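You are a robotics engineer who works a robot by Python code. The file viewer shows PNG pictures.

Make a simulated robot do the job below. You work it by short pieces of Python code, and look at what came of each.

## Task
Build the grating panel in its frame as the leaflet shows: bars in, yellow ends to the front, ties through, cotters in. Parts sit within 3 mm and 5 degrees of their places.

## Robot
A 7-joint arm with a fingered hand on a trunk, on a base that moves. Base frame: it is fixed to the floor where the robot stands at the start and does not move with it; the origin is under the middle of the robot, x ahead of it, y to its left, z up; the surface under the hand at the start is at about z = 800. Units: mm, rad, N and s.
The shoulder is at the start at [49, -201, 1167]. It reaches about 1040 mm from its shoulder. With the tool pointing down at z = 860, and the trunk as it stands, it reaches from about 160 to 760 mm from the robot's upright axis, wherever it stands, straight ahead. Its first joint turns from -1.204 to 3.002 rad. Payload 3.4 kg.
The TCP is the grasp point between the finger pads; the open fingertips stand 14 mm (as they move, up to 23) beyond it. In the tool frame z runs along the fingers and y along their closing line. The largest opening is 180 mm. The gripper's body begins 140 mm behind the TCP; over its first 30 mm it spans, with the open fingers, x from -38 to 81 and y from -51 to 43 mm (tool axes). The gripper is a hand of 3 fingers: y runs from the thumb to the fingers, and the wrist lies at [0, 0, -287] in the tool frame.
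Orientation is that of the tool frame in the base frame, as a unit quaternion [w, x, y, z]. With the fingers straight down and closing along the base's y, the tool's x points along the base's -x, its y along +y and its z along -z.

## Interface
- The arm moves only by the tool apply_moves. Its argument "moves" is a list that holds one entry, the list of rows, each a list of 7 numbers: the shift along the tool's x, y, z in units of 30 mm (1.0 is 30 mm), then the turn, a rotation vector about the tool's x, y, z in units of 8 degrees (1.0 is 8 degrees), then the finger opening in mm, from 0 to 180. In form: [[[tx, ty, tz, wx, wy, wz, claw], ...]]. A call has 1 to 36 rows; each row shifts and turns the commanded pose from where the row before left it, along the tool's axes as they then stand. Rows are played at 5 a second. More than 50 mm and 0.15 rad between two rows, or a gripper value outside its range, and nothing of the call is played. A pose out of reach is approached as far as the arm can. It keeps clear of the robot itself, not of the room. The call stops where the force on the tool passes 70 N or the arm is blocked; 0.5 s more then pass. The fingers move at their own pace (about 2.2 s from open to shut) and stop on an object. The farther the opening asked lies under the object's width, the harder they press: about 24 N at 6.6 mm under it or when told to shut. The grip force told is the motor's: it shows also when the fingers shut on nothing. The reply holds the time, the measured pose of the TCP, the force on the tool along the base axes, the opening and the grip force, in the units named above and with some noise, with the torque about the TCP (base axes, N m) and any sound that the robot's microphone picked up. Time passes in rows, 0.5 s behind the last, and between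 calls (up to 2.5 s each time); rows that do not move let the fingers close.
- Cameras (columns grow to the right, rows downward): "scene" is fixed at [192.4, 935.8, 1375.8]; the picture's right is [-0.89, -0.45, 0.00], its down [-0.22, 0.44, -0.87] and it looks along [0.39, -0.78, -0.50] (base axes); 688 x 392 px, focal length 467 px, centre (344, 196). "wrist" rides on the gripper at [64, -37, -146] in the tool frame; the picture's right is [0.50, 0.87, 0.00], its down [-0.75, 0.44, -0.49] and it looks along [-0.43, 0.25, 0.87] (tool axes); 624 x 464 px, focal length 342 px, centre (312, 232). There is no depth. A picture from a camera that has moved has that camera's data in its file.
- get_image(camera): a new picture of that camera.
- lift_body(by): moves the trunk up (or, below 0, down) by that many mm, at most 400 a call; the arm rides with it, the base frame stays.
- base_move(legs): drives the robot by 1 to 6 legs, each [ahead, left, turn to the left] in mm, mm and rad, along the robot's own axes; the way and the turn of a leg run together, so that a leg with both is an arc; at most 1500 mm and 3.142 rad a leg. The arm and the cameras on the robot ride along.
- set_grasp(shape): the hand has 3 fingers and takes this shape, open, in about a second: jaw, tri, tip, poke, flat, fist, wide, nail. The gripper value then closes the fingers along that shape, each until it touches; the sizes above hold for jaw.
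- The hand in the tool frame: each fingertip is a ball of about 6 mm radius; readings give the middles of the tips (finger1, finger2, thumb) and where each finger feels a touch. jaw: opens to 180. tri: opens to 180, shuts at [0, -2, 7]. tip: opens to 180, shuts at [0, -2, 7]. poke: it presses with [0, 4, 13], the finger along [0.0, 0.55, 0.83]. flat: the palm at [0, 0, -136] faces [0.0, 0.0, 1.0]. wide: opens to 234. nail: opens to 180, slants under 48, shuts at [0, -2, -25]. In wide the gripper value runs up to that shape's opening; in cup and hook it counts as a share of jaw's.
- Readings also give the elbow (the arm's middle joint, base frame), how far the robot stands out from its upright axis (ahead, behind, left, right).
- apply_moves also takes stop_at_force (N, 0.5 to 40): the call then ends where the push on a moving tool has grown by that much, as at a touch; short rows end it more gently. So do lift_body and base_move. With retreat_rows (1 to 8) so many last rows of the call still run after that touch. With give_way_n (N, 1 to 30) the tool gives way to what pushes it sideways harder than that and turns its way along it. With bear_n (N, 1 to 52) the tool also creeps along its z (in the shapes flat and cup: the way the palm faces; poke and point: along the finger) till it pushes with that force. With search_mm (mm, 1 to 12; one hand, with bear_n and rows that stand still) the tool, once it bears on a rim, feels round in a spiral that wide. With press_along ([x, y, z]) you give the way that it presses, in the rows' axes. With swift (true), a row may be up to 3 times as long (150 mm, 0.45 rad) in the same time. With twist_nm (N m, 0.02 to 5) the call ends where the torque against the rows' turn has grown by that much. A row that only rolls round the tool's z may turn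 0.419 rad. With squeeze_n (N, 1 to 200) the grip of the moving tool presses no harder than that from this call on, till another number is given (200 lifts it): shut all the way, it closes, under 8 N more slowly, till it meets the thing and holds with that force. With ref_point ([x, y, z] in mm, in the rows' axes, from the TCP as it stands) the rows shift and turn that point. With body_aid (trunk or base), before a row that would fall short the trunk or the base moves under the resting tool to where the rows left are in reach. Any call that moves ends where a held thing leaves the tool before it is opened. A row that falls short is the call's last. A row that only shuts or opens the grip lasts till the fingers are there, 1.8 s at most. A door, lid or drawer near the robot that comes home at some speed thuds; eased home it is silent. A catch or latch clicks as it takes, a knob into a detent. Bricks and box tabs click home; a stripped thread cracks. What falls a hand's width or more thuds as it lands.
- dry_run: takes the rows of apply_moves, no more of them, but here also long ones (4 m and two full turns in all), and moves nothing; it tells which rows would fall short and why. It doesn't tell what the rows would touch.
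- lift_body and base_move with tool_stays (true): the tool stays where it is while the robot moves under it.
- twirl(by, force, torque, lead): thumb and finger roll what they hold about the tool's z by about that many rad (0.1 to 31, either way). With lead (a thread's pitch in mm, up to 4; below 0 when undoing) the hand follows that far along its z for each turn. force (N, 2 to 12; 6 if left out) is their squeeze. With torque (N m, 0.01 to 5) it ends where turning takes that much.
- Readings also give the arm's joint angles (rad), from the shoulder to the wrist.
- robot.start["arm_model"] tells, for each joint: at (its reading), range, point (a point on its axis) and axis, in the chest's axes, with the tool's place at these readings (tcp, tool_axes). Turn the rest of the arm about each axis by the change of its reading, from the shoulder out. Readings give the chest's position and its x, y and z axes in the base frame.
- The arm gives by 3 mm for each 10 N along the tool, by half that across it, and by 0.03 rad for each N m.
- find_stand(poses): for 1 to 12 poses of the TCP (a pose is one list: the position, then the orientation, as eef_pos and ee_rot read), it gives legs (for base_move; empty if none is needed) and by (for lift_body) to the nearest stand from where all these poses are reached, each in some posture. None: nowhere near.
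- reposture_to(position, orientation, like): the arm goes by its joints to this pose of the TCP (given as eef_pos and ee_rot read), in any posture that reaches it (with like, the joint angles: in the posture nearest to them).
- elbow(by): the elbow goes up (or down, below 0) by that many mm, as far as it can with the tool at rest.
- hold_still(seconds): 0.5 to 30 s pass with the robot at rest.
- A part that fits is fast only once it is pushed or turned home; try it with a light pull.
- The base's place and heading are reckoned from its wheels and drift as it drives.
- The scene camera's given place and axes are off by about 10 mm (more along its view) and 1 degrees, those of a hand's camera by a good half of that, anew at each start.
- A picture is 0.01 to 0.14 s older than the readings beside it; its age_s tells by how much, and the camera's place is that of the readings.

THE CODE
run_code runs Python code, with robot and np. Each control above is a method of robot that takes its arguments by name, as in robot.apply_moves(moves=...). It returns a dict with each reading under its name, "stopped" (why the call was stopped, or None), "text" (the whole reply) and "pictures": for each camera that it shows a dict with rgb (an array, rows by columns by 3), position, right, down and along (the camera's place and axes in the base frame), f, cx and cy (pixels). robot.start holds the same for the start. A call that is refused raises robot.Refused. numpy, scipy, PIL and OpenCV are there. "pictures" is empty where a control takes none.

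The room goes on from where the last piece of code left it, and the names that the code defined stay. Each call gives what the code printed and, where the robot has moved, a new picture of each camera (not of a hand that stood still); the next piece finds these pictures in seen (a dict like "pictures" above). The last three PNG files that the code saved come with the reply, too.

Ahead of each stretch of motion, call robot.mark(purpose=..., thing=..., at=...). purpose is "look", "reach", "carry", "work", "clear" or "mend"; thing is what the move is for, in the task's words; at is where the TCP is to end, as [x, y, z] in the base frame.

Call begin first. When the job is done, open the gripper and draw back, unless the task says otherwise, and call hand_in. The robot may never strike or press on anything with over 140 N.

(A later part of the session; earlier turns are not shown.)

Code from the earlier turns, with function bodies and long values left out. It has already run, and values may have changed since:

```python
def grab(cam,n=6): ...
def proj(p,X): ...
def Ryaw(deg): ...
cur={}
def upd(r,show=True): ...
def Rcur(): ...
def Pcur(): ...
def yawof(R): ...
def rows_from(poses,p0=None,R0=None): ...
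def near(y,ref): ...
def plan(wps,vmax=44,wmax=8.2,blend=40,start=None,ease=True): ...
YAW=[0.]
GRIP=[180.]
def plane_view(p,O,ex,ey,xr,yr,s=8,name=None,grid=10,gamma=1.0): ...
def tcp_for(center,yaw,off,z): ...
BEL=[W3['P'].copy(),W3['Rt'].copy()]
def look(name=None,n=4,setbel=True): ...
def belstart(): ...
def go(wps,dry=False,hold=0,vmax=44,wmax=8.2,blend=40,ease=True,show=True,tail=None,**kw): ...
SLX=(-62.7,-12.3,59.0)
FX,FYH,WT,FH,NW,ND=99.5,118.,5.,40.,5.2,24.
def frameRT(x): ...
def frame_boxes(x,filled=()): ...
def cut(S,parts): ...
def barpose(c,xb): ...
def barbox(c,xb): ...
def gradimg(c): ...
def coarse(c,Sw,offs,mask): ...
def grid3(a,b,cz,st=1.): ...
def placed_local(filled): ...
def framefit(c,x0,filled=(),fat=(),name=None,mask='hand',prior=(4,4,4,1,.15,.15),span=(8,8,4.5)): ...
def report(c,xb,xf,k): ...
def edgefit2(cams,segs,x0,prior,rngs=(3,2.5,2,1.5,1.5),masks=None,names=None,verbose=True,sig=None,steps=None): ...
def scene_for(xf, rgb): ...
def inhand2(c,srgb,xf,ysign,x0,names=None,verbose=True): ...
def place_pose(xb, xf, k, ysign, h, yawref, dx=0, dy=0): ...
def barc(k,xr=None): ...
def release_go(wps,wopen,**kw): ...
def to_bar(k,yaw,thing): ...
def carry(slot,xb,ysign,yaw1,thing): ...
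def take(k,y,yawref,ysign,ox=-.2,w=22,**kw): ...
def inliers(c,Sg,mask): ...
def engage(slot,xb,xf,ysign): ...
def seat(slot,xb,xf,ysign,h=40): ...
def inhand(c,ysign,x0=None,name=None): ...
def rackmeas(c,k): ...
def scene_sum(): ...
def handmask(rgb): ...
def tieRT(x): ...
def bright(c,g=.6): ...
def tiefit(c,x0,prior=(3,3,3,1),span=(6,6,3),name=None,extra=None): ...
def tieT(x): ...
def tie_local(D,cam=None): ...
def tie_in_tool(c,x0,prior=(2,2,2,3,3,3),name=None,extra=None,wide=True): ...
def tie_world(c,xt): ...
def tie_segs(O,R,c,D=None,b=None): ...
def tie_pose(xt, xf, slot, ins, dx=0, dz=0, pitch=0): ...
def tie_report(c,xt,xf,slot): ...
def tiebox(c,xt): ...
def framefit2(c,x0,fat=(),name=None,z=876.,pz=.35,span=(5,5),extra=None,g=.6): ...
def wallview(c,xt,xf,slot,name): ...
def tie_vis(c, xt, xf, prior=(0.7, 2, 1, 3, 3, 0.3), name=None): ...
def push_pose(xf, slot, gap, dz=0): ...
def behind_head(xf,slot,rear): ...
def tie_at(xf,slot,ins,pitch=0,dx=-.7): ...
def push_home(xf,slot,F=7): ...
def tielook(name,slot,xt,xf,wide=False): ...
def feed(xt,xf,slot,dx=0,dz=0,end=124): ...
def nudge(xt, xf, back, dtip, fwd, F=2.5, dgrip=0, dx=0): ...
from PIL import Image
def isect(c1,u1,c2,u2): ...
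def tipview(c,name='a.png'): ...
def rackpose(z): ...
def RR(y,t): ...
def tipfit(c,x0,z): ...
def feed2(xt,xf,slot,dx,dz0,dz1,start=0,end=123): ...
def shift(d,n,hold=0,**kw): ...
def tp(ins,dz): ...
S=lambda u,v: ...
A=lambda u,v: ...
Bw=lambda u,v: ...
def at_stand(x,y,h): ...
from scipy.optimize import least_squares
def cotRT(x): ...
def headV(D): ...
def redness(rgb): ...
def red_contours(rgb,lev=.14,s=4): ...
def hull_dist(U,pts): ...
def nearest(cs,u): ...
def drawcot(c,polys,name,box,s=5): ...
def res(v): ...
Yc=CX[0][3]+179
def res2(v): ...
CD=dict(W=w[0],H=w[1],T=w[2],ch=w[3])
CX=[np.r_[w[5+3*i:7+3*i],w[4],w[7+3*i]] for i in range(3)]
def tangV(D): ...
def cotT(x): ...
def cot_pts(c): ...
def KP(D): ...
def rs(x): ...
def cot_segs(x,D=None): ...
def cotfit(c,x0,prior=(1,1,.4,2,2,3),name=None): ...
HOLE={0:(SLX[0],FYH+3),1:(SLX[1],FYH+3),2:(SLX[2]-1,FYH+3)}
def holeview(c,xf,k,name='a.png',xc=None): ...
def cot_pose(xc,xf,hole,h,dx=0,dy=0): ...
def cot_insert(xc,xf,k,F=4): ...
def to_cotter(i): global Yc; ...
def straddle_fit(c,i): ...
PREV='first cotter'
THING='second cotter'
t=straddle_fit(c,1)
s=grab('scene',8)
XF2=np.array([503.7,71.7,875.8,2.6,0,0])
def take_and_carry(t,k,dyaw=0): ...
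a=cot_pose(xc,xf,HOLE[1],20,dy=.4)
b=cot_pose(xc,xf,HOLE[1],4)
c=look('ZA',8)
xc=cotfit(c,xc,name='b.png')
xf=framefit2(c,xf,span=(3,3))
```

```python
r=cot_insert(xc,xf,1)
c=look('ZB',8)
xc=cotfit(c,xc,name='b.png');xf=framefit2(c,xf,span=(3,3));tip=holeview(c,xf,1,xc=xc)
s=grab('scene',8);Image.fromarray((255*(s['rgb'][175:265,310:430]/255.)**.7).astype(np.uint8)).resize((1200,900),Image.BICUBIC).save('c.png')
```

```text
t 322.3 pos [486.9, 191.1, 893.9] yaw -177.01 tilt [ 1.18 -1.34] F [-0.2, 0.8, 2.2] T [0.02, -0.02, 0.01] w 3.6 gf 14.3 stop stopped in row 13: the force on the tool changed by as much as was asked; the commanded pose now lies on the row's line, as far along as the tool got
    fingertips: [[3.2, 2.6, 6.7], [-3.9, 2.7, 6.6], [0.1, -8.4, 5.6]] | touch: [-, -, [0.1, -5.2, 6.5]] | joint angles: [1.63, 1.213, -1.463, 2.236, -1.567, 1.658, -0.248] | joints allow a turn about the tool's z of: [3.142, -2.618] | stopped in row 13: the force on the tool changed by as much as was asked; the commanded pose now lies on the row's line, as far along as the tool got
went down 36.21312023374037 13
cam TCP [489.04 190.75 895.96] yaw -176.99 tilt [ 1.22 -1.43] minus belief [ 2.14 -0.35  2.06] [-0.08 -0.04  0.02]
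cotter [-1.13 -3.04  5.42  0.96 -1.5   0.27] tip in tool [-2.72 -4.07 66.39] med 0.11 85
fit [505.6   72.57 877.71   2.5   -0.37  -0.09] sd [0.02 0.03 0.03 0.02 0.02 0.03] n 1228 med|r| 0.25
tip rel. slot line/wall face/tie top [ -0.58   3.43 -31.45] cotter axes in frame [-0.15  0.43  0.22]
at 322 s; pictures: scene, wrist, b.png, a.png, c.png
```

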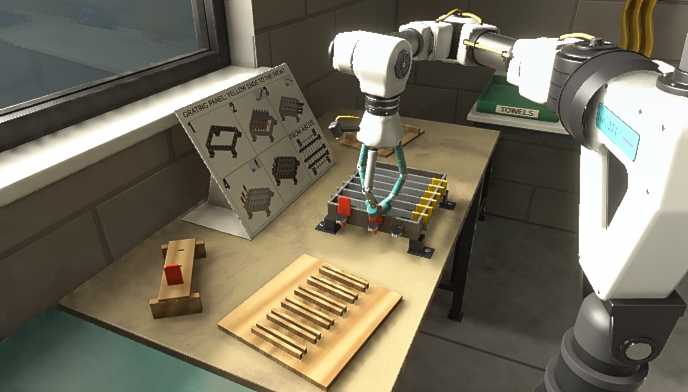

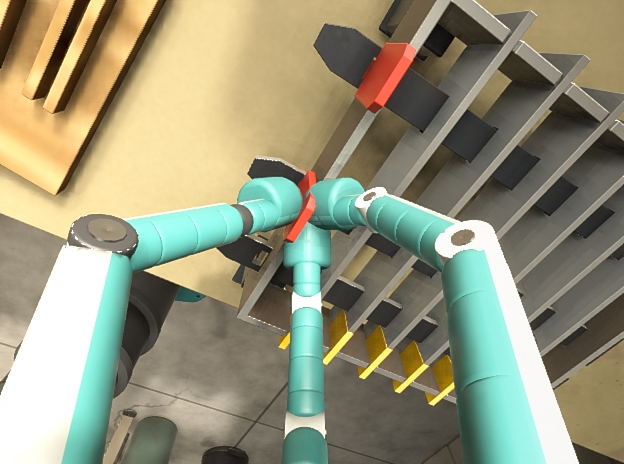

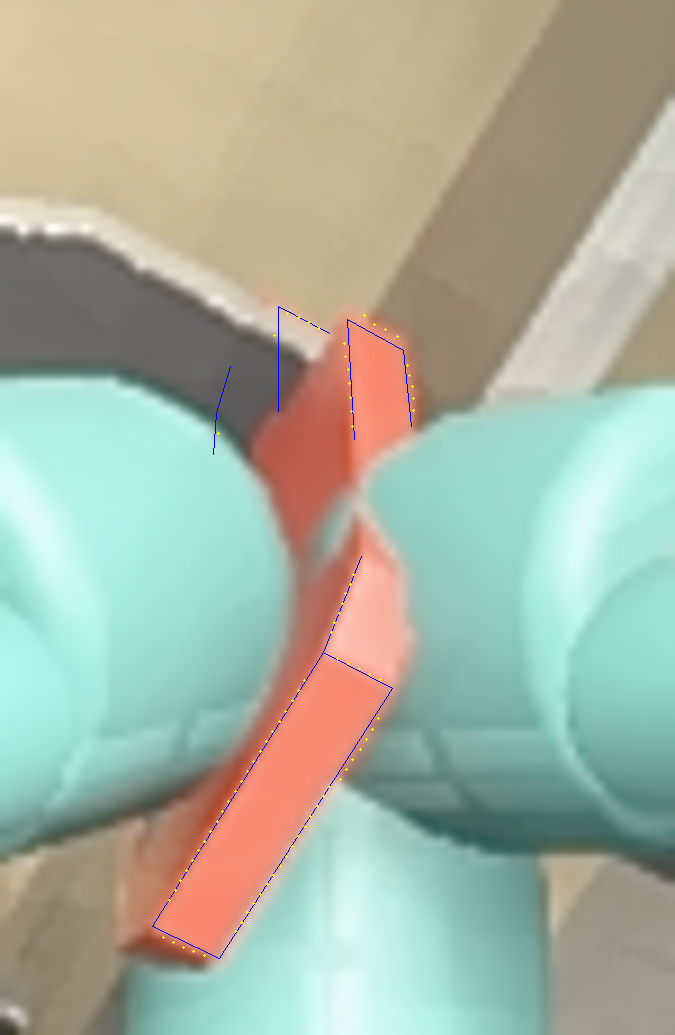

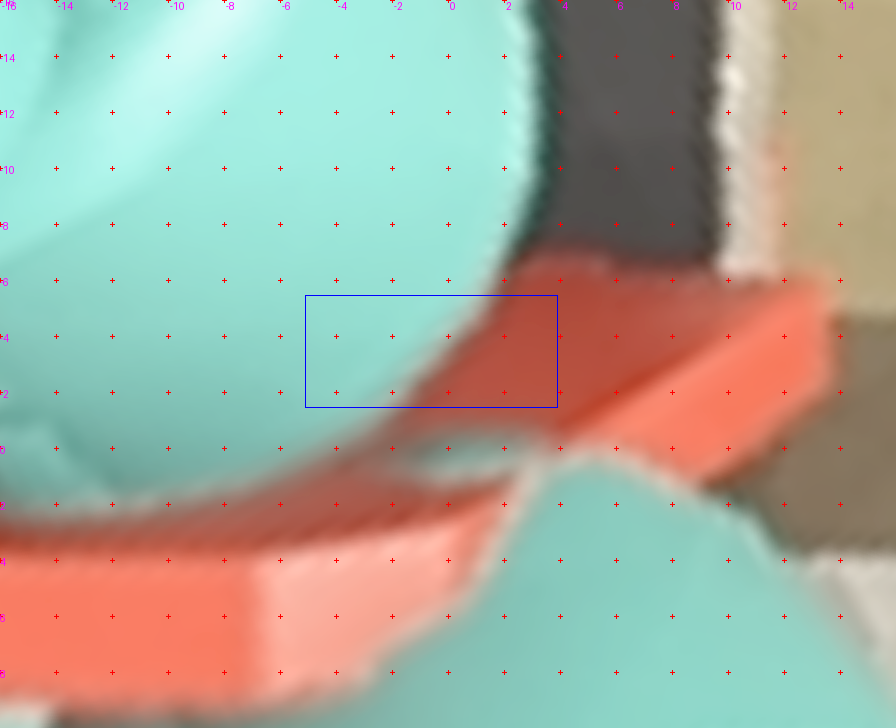

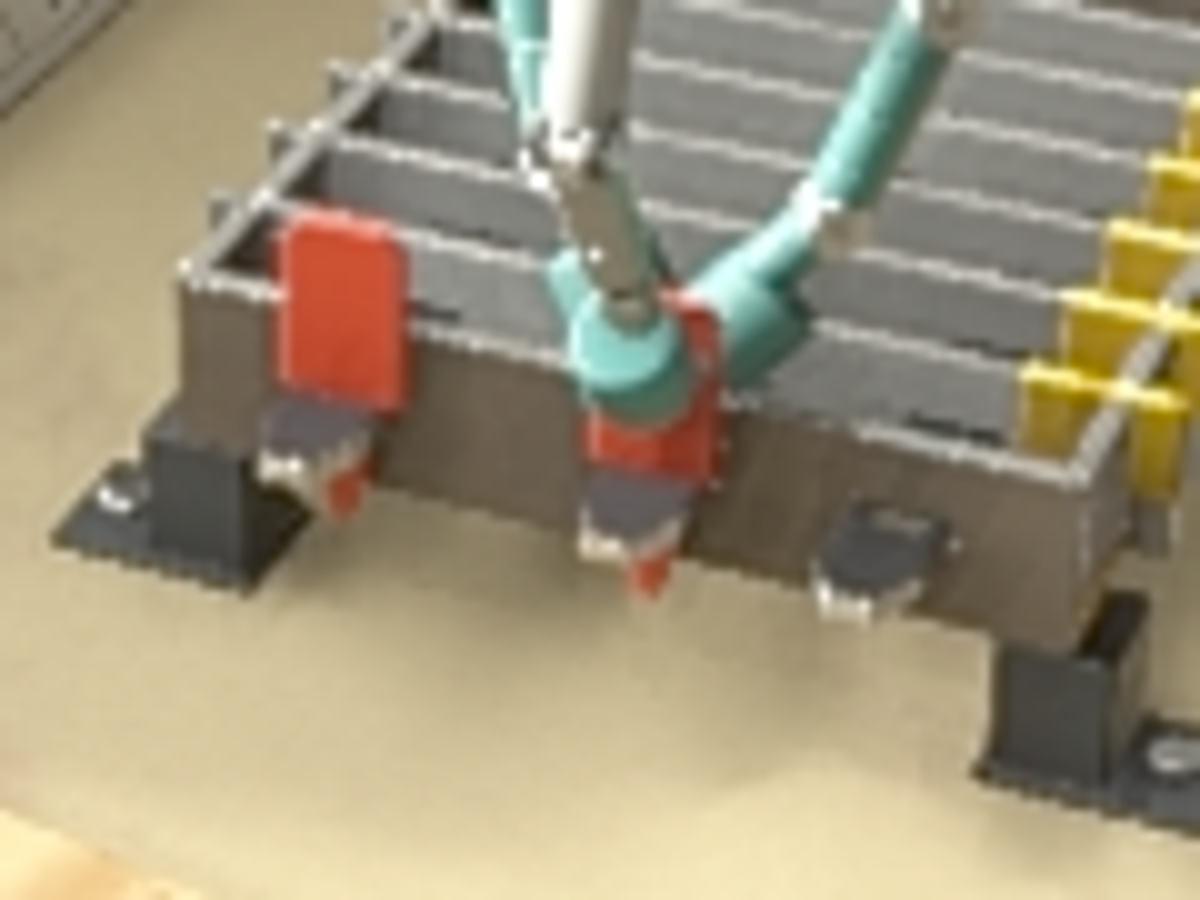

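```python
PREV='second cotter';THING='third cotter'
CX[2][:2]+=[-.3,-.8]
r=to_cotter(2)
c=look('ZC',8);t=straddle_fit(c,2)
s=grab('scene',8);Image.fromarray((255*(s['rgb'][175:265,310:430]/255.)**.7).astype(np.uint8)).resize((1200,900),Image.BICUBIC).save('c.png')
```

```text
21 every row is in reach
fingertips at the last pose, as now bent (base frame): [[732.0, 502.0, 873.0], [726.0, 498.0, 873.0], [722.0, 509.0, 874.0]]
t 327.6 pos [727.5, 502.8, 878.3] yaw -141.21 tilt [-0.04  0.47] F [-0.5, -0.1, 1.2] T [0.02, 0.02, -0.01] w 20.2 gf 0.0 stop None
    fingertips: [[14.3, 8.4, 7.8], [-13.9, 8.2, 6.8], [-0.1, -15.9, 7.1]] | joint angles: [1.632, 0.244, -1.478, 0.848, -1.651, 1.604, -1.293] | joints allow a turn about the tool's z of: [4.189, -1.571]
cam TCP [728.6  502.9  879.36] yaw -141.14 tilt [0.04 0.44] minus belief [ 0.62  0.66 -0.44] [ 0.44 -0.04 -0.15]
[728.34 503.93 882.61  39.4 ] top in tool [ 0.46 -0.99 -3.25]
at 328 s; pictures: scene, wrist, a.png, c.png
```

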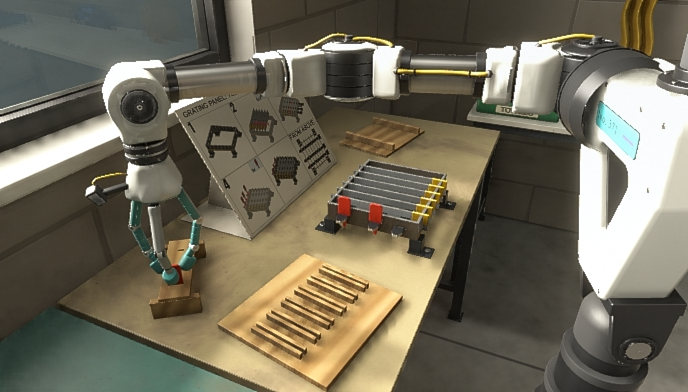

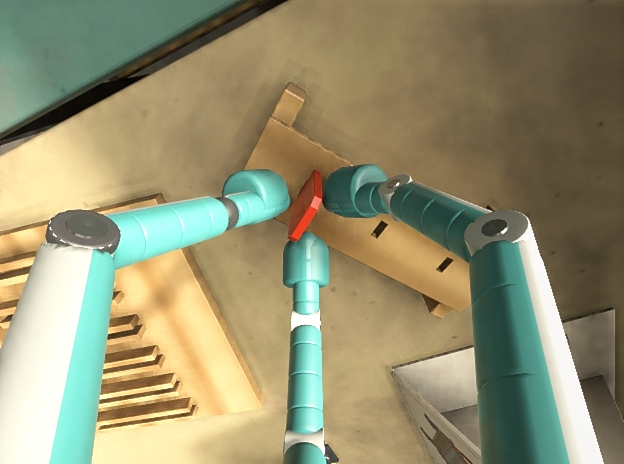

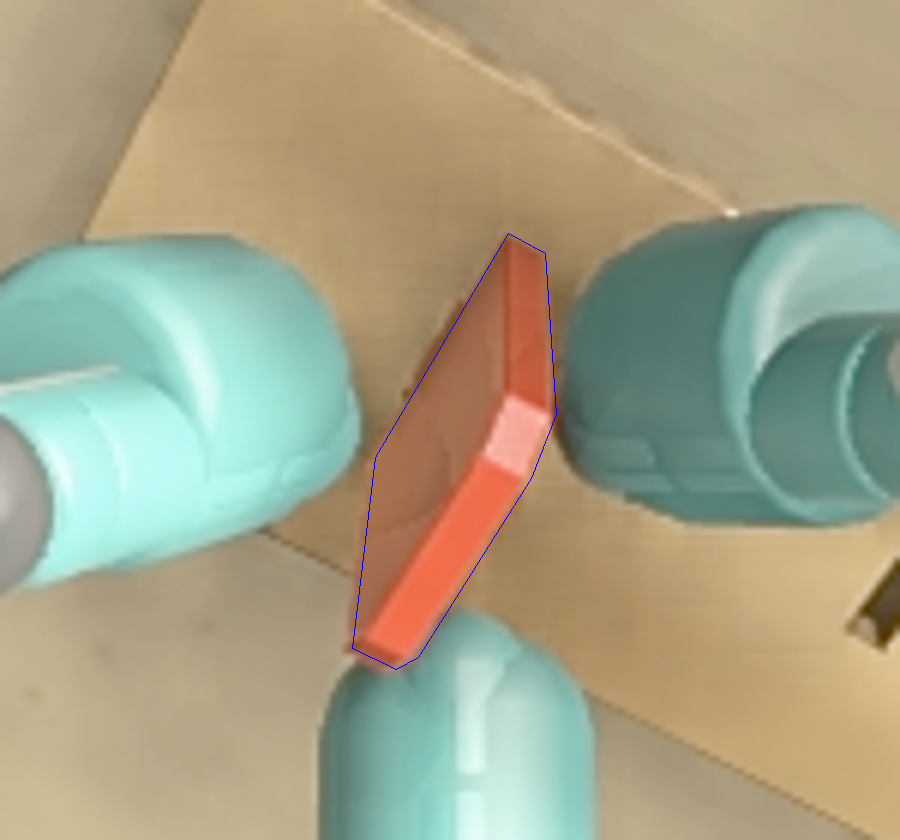

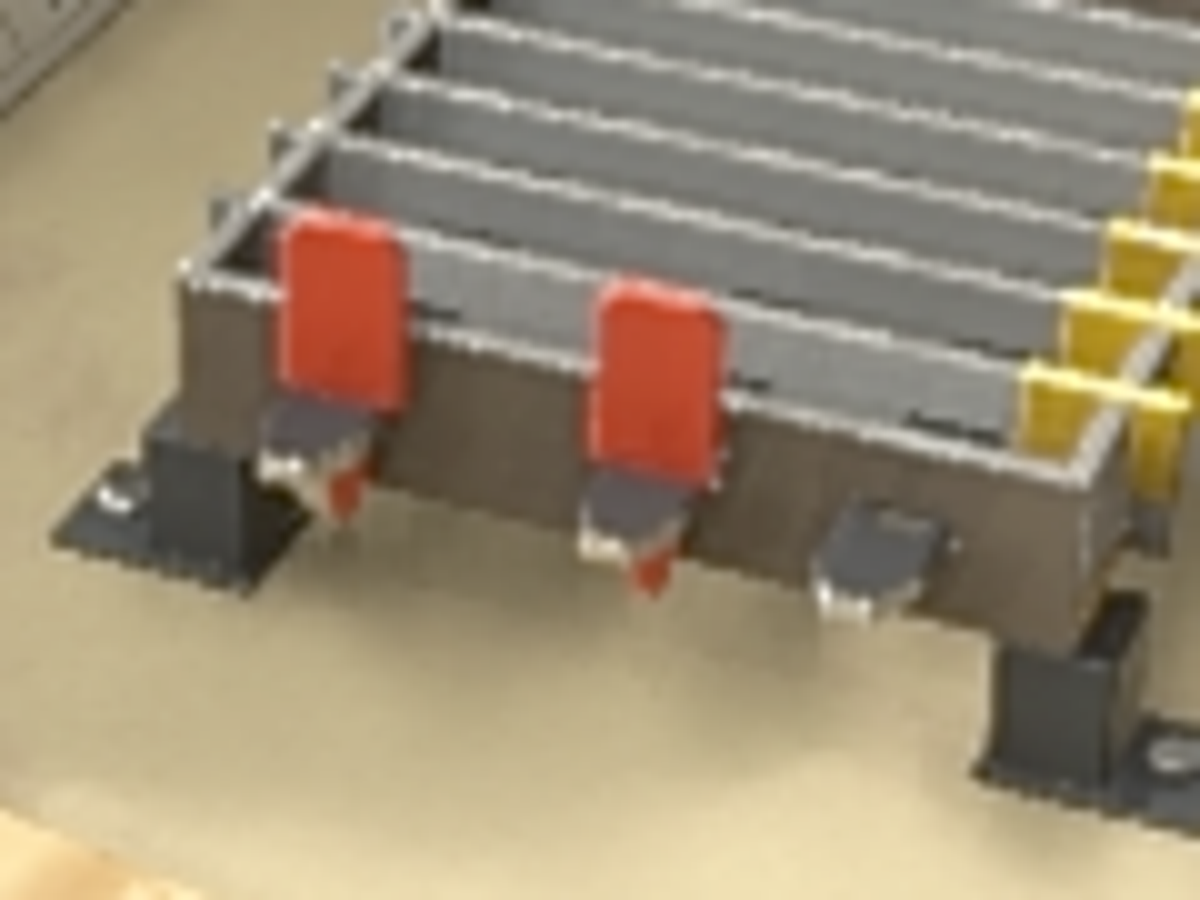

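```python
XF2=np.array([504.2,72.6,875.8,2.55,0,0])
r=take_and_carry(t,0,dyaw=.3)
c=look('ZD',8)
xc=cotfit(c,np.array([-.8,-3.1,6.4,.3,0,-.5]),name='b.png');xf=framefit2(c,XF2,span=(5,5));tip=holeview(c,xf,0,xc=xc)
```

```text
t 329.4 pos [729.4, 501.9, 878.6] yaw -140.63 tilt [0.11 0.04] F [0.2, -0.2, 0.1] T [-0.01, 0.0, -0.01] w 4.1 gf 13.3 stop None
    mean force: [-0.18, 0.03, 0.08] | fingertips: [[3.4, 4.5, 6.0], [-4.4, 2.3, 6.3], [0.2, -6.9, 5.7]] | touch: [-, [-2.1, 1.3, 7.2], [-0.6, -4.3, 5.9]] | joint angles: [1.635, 0.239, -1.48, 0.836, -1.653, 1.607, -1.309] | joints allow a turn about the tool's z of: [4.363, -1.571]
23 every row is in reach
fingertips at the last pose, as now bent (base frame): [[440.0, 184.0, 949.0], [432.0, 185.0, 948.0], [435.0, 196.0, 949.0]]
t 334.3 pos [436.9, 187.9, 954.6] yaw -176.91 tilt [-0.23 -0.12] F [-0.3, 0.1, -0.3] T [-0.01, 0.0, -0.01] w 4.1 gf 13.8 stop None
    fingertips: [[3.4, 4.5, 6.0], [-4.4, 2.3, 6.3], [0.2, -6.9, 5.7]] | touch: [-, [-2.3, 0.6, 6.2], [-0.1, -5.3, 6.4]] | joint angles: [1.7, 1.229, -1.344, 2.342, -1.386, 1.751, -0.136] | joints allow a turn about the tool's z of: [3.142, -2.793]
cam TCP [435.8  188.83 955.41] yaw -177.09 tilt [-0.22 -0.1 ] minus belief [-0.56 -0.06  1.01] [-0.1   0.22  0.36]
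cotter [-0.55 -3.11  6.03  0.22  0.52  3.72] tip in tool [ 0.02 -3.33 67.02] med 0.10 98
fit [503.81  73.73 876.34   2.51  -0.42  -0.14] sd [0.05 0.03 0.05 0.03 0.03 0.05] n 1148 med|r| 0.32
tip rel. slot line/wall face/tie top [-0.43  3.1  29.08] cotter axes in frame [ 0.55 -0.17 -3.32]
at 334 s; pictures: scene, wrist, b.png, a.png
```

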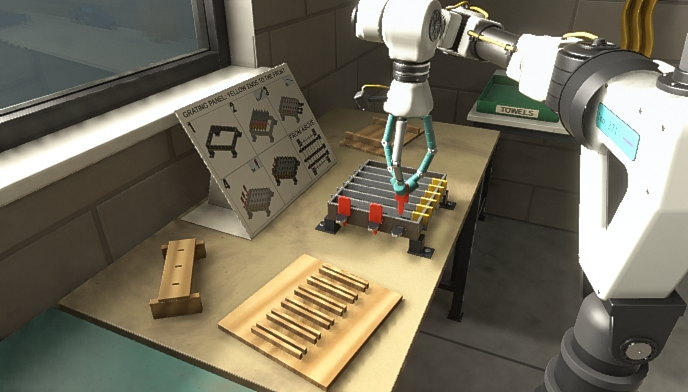

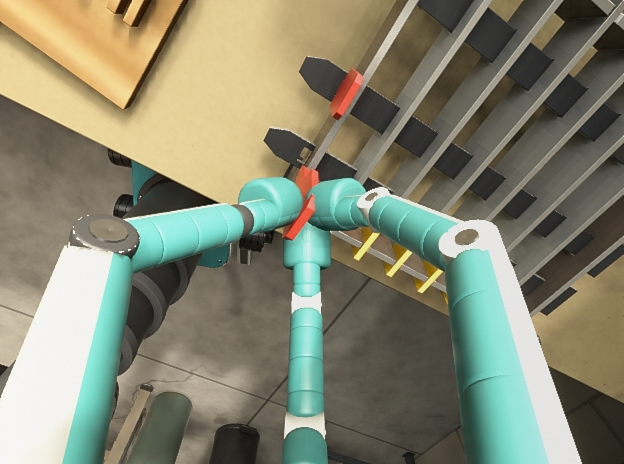

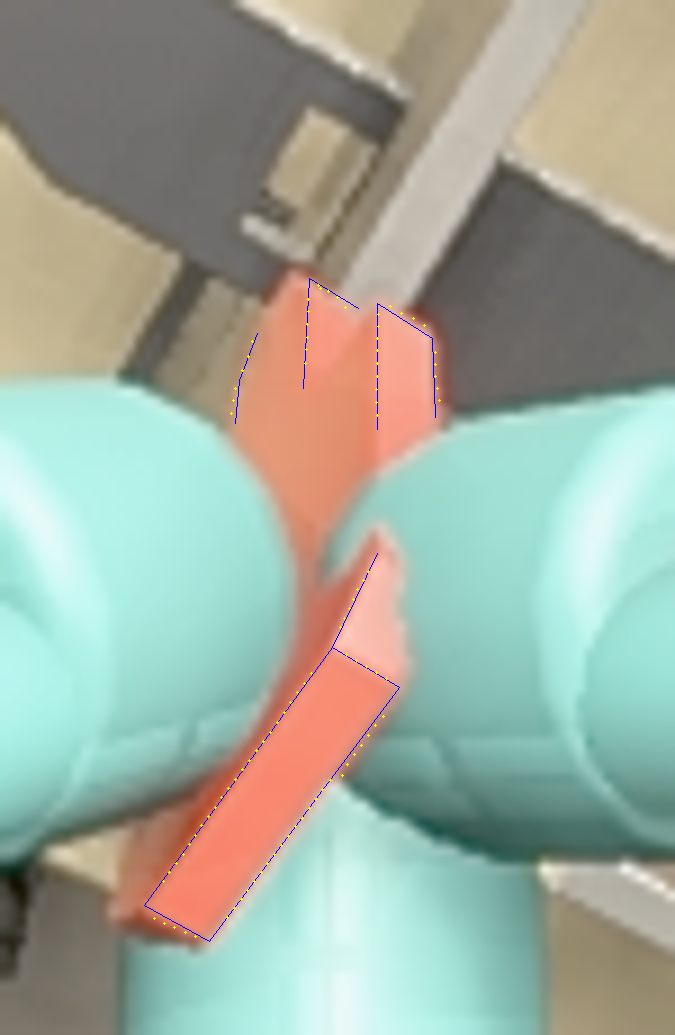

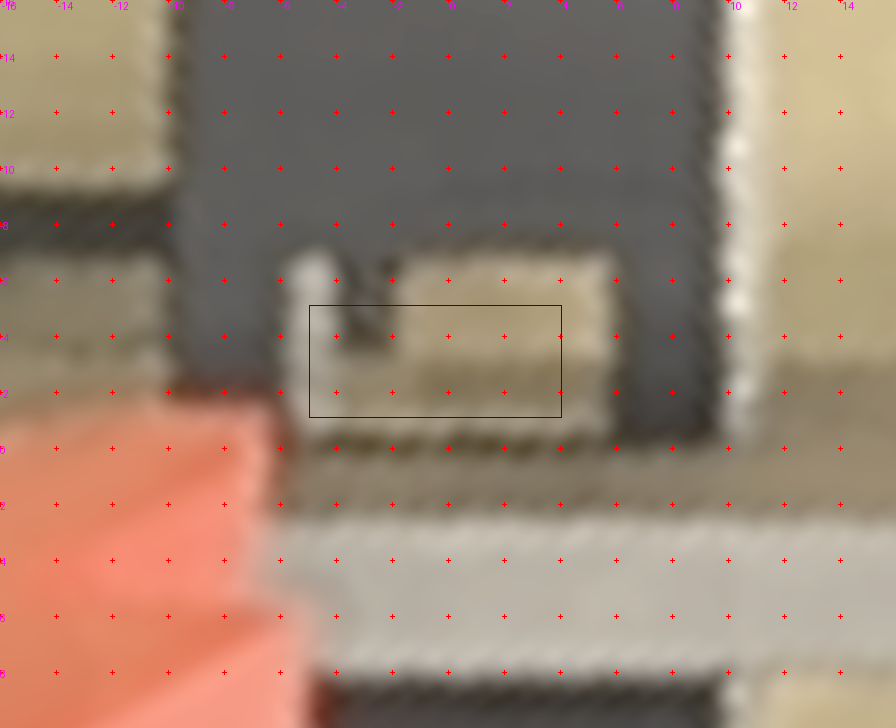

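```python
HOLE[0]=(SLX[0]+0,FYH+3.75)
a=cot_pose(xc,xf,HOLE[0],20,dy=.3);b=cot_pose(xc,xf,HOLE[0],4)
robot.mark(purpose='work',thing=THING,at=[float(v) for v in cot_pose(xc,xf,HOLE[0],-30)[0]])
r=go([a,b],vmax=4.4,wmax=1.5,blend=2,hold=1,stop_at_force=3)
c=look('ZE',8)
xc=cotfit(c,xc,name='b.png');xf=framefit2(c,xf,span=(3,3));tip=holeview(c,xf,0,xc=xc)
```

```text
t 336.6 pos [436.1, 189.5, 930.1] yaw -174.04 tilt [-0.19 -0.7 ] F [0.3, 0.2, -0.3] T [0.0, 0.02, -0.03] w 4.1 gf 14.5 stop None
    fingertips: [[3.4, 4.5, 6.0], [-4.4, 2.3, 6.3], [0.2, -6.9, 5.7]] | touch: [-, [-2.5, 1.3, 7.9], [0.3, -5.7, 6.3]] | joint angles: [1.649, 1.227, -1.368, 2.354, -1.447, 1.721, -0.185] | joints allow a turn about the tool's z of: [3.142, -2.793]
cam TCP [437.04 189.44 930.72] yaw -173.94 tilt [-0.29 -0.67] minus belief [ 0.41 -0.57  0.36] [ 0.02 -0.08 -0.17]
cotter [-0.4  -3.2   5.69  0.34  0.48  3.74] tip in tool [ 0.13 -3.54 66.68] med 0.11 98
fit [505.62  73.52 876.39   2.61  -0.37  -0.11] sd [0.06 0.04 0.05 0.03 0.03 0.06] n 1060 med|r| 0.29
tip rel. slot line/wall face/tie top [-1.01  3.78  4.52] cotter axes in frame [ 0.08 -0.07 -0.28]
at 337 s; pictures: scene, wrist, b.png, a.png
```

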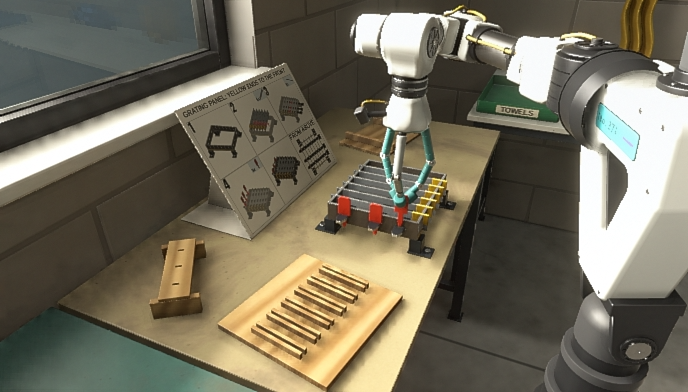

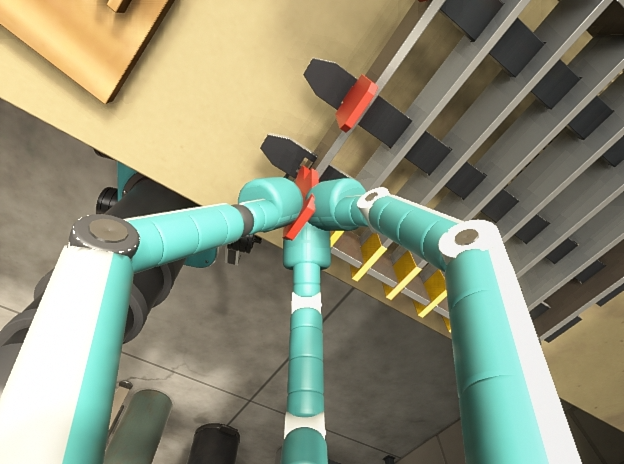

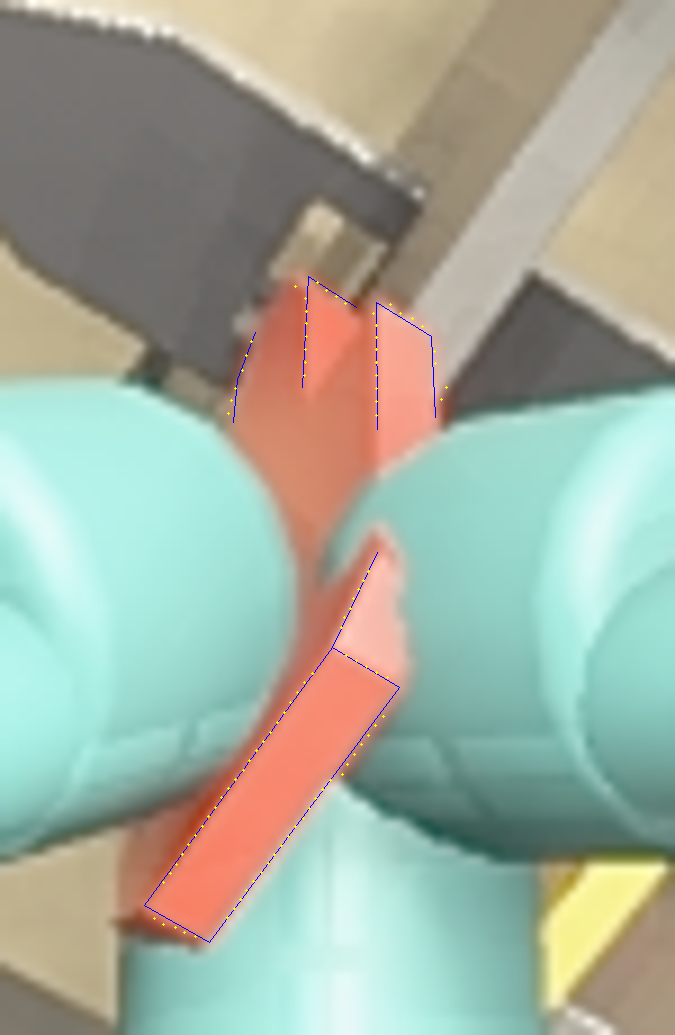

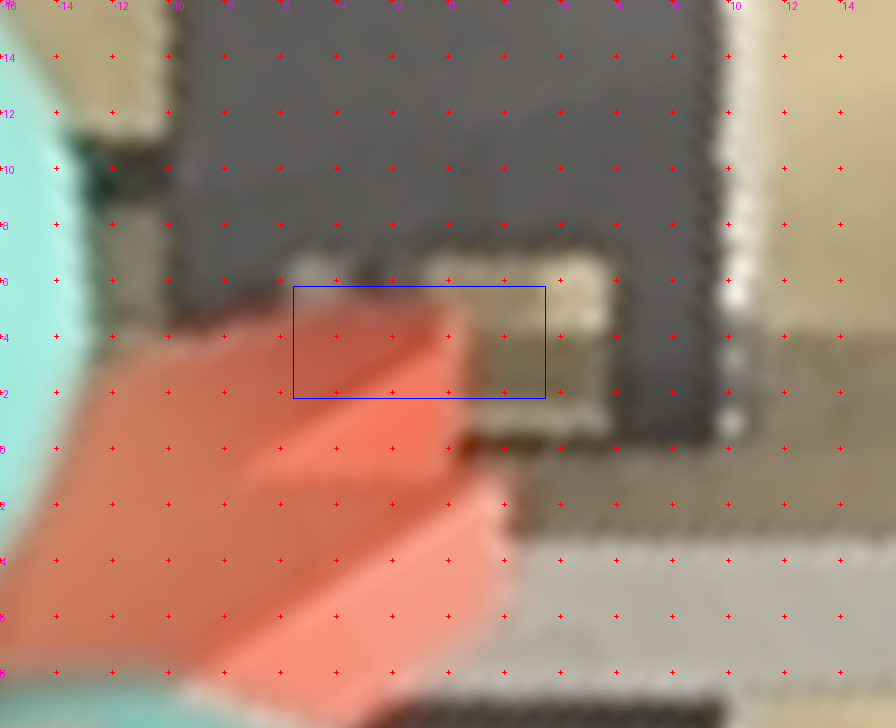

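```python
r=cot_insert(xc,xf,0)
c=look('ZF',8)
xc=cotfit(c,xc,name='b.png');xf=framefit2(c,xf,span=(3,3));tip=holeview(c,xf,0,xc=xc)
s=grab('scene',8);Image.fromarray((255*(s['rgb'][175:265,310:430]/255.)**.7).astype(np.uint8)).resize((1200,900),Image.BICUBIC).save('c.png')
```

```text
t 339.9 pos [438.2, 189.0, 896.0] yaw -174.04 tilt [-0.19 -0.7 ] F [0.4, 0.1, 1.2] T [-0.01, 0.02, 0.02] w 4.3 gf 14.1 stop stopped in row 13: the force on the tool changed by as much as was asked; the commanded pose now lies on the row's line, as far along as the tool got
    fingertips: [[2.7, 4.2, 6.1], [-5.2, 2.1, 7.0], [0.2, -6.9, 5.7]] | touch: [-, [-2.2, 0.3, 6.2], [0.1, -4.5, 6.0]] | joint angles: [1.611, 1.241, -1.436, 2.361, -1.531, 1.653, -0.201] | joints allow a turn about the tool's z of: [3.142, -2.793] | stopped in row 13: the force on the tool changed by as much as was asked; the commanded pose now lies on the row's line, as far along as the tool got
went down 34.71655246931141 13
cam TCP [438.55 187.88 896.22] yaw -173.94 tilt [-0.2  -0.53] minus belief [ 0.35 -1.12  0.22] [0.16 0.01 0.1 ]
cotter [-0.83 -3.43  5.4   0.07 -0.46  6.11] tip in tool [-1.31 -3.52 66.4 ] med 0.11 87
fit [505.12  72.22 876.87   2.52  -0.25  -0.15] sd [0.07 0.03 0.04 0.03 0.02 0.05] n 1098 med|r| 0.28
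tip rel. slot line/wall face/tie top [ -0.61   3.52 -30.36] cotter axes in frame [-0.22  0.82 -2.57]
at 340 s; pictures: scene, wrist, b.png, a.png, c.png
```

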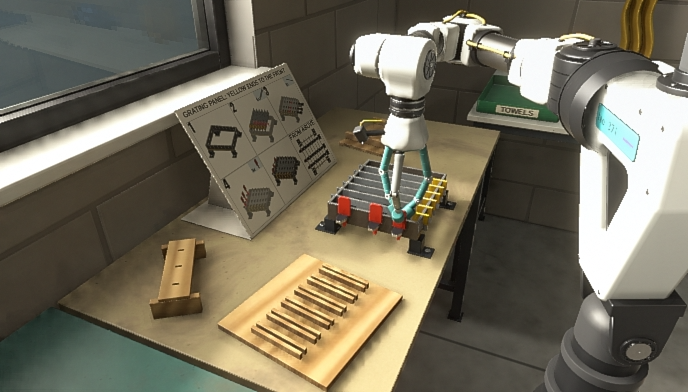

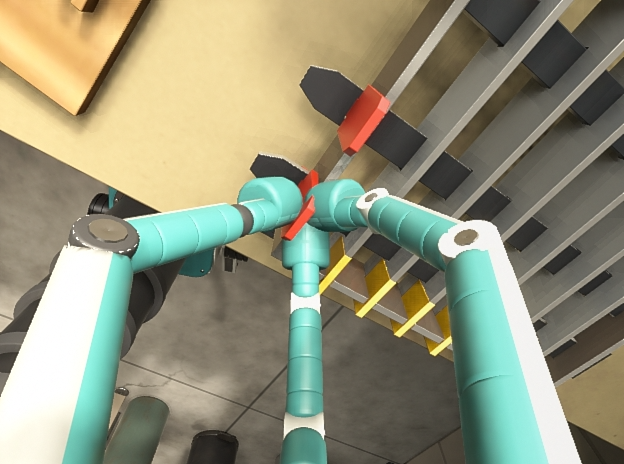

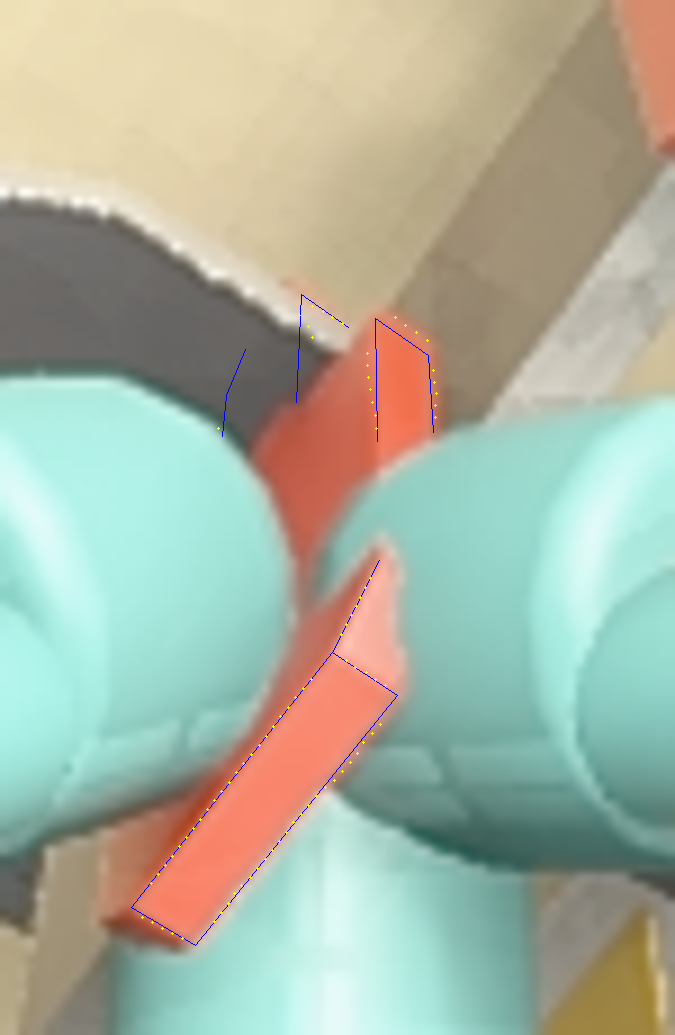

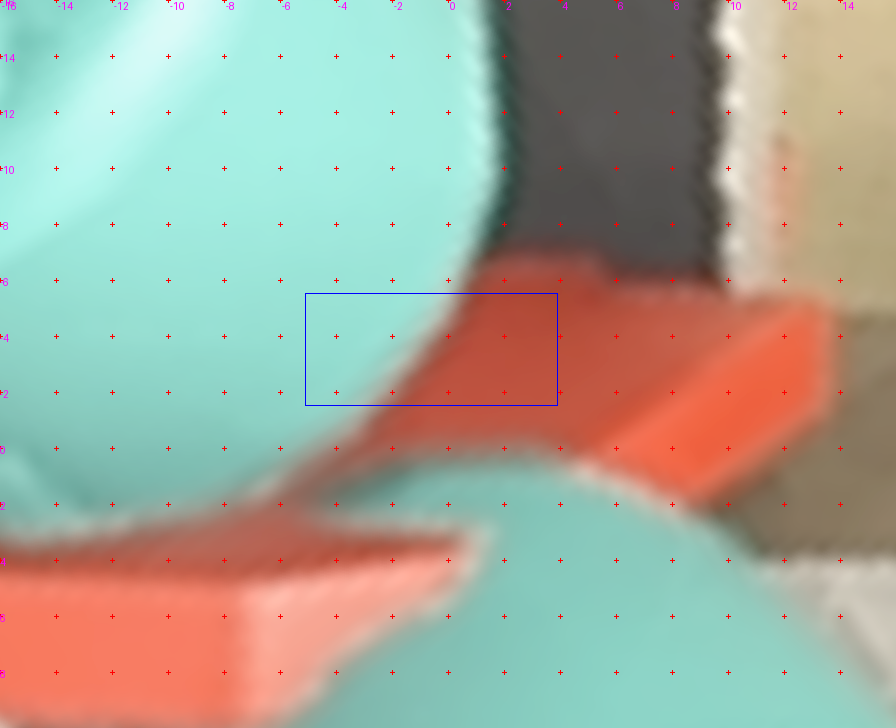

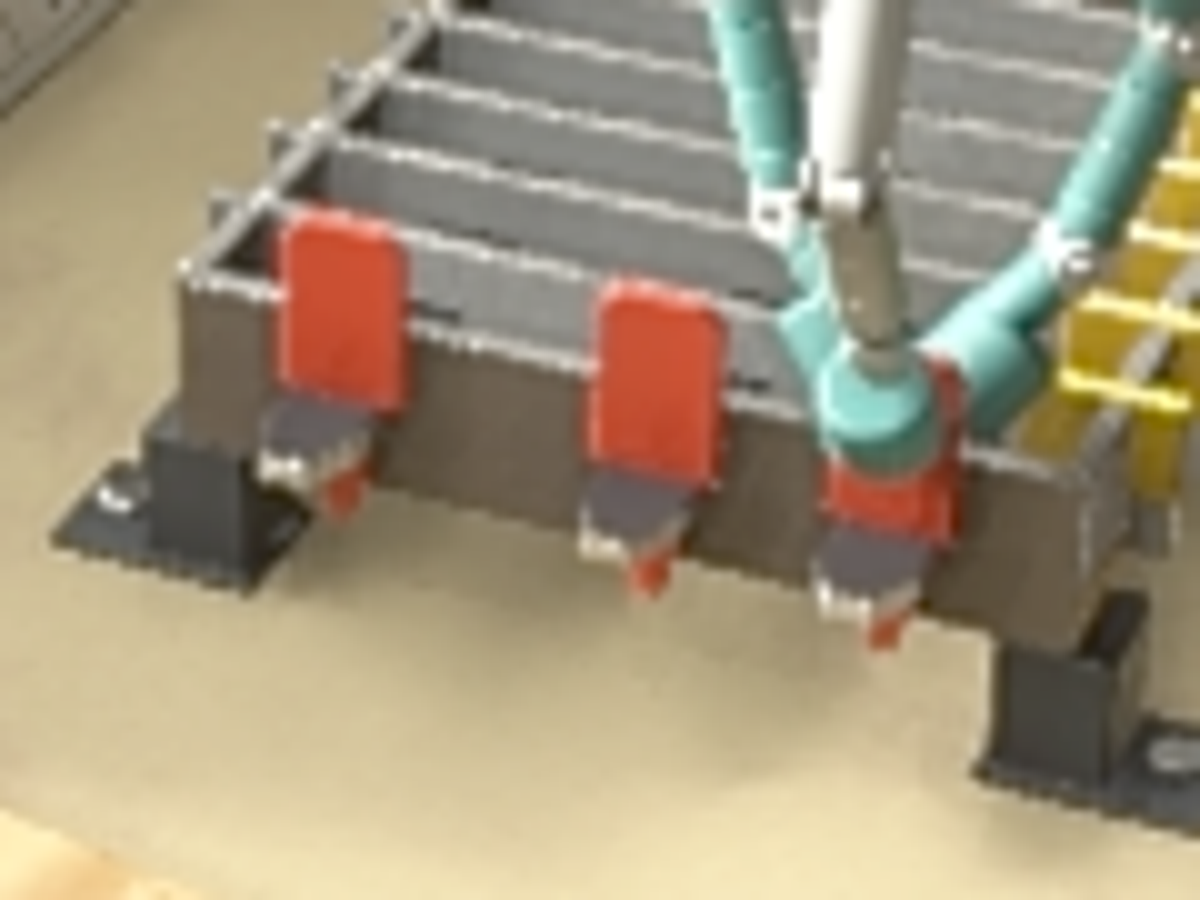

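```python
robot.mark(purpose='work',thing=THING,at=[float(v) for v in BEL[0]])
st=belstart();r=go([(BEL[0],st[3]+2.3,0,st[5:])],vmax=2,wmax=1.3,ease=False)
st=belstart();p=BEL[0].copy();PF=np.array([530,215,1020.])
robot.mark(purpose='clear',thing=THING,at=[float(v) for v in PF])
r=release_go([(p+[0,0,34],st[3],22,st[5:]),(p+[15,5,75],st[3],60,(0,0,0)),(PF,184,180,(0,0,0))],22,vmax=20,blend=16,squeeze_n=200)
c=look('ZG',12)
xf=framefit2(c,XF2,span=(5,5),name='a.png')
Of,Rf=frameRT(xf)
cc=dict(c);cc['rgb']=bright(c)['rgb'].astype(np.uint8)
plane_view(cc,Of+Rf@[0,0,-8],-Rf[:,1],-Rf[:,0],(-165,165),(-125,125),3.6,'b.png',grid=0)
s=grab('scene',12);Image.fromarray((255*(s['rgb'][150:265,310:465]/255.)**.7).astype(np.uint8)).resize((1240,920),Image.BICUBIC).save('c.png')
```

```text
t 340.8 pos [438.2, 188.7, 896.1] yaw -171.40 tilt [-0.28 -0.83] F [-0.4, -0.4, 0.2] T [0.01, 0.0, -0.01] w 4.3 gf 14.0 stop None
    fingertips: [[2.7, 4.2, 6.1], [-5.2, 2.1, 7.0], [0.2, -6.9, 5.7]] | touch: [-, [-2.3, 1.3, 6.7], [0.2, -5.0, 6.0]] | joint angles: [1.611, 1.237, -1.435, 2.361, -1.531, 1.658, -0.243] | joints allow a turn about the tool's z of: [3.142, -2.618]
t 344.6 pos [529.9, 216.2, 1017.8] yaw -175.87 tilt [ 0.02 -0.46] F [-0.4, -0.3, -0.8] T [-0.03, -0.01, -0.03] w 131.3 gf 0.0 stop None
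    fingertips: [[61.0, 34.9, 8.0], [-61.1, 34.7, 8.0], [0.6, -71.7, 7.6]] | joint angles: [1.808, 1.073, -1.333, 2.002, -1.36, 1.876, -0.321] | joints allow a turn about the tool's z of: [3.316, -2.618]
cam TCP [ 528.85  215.82 1019.15] yaw -175.86 tilt [-0.12 -0.58] minus belief [-1.15  0.82 -0.85] [-0.58  0.12  0.14]
fit [504.04  71.25 875.81   2.56  -0.47  -0.13] sd [0.04 0.05 0.09 0.03 0.03 0.04] n 1324 med|r| 0.29
at 345 s; pictures: scene, wrist, a.png, b.png, c.png
```

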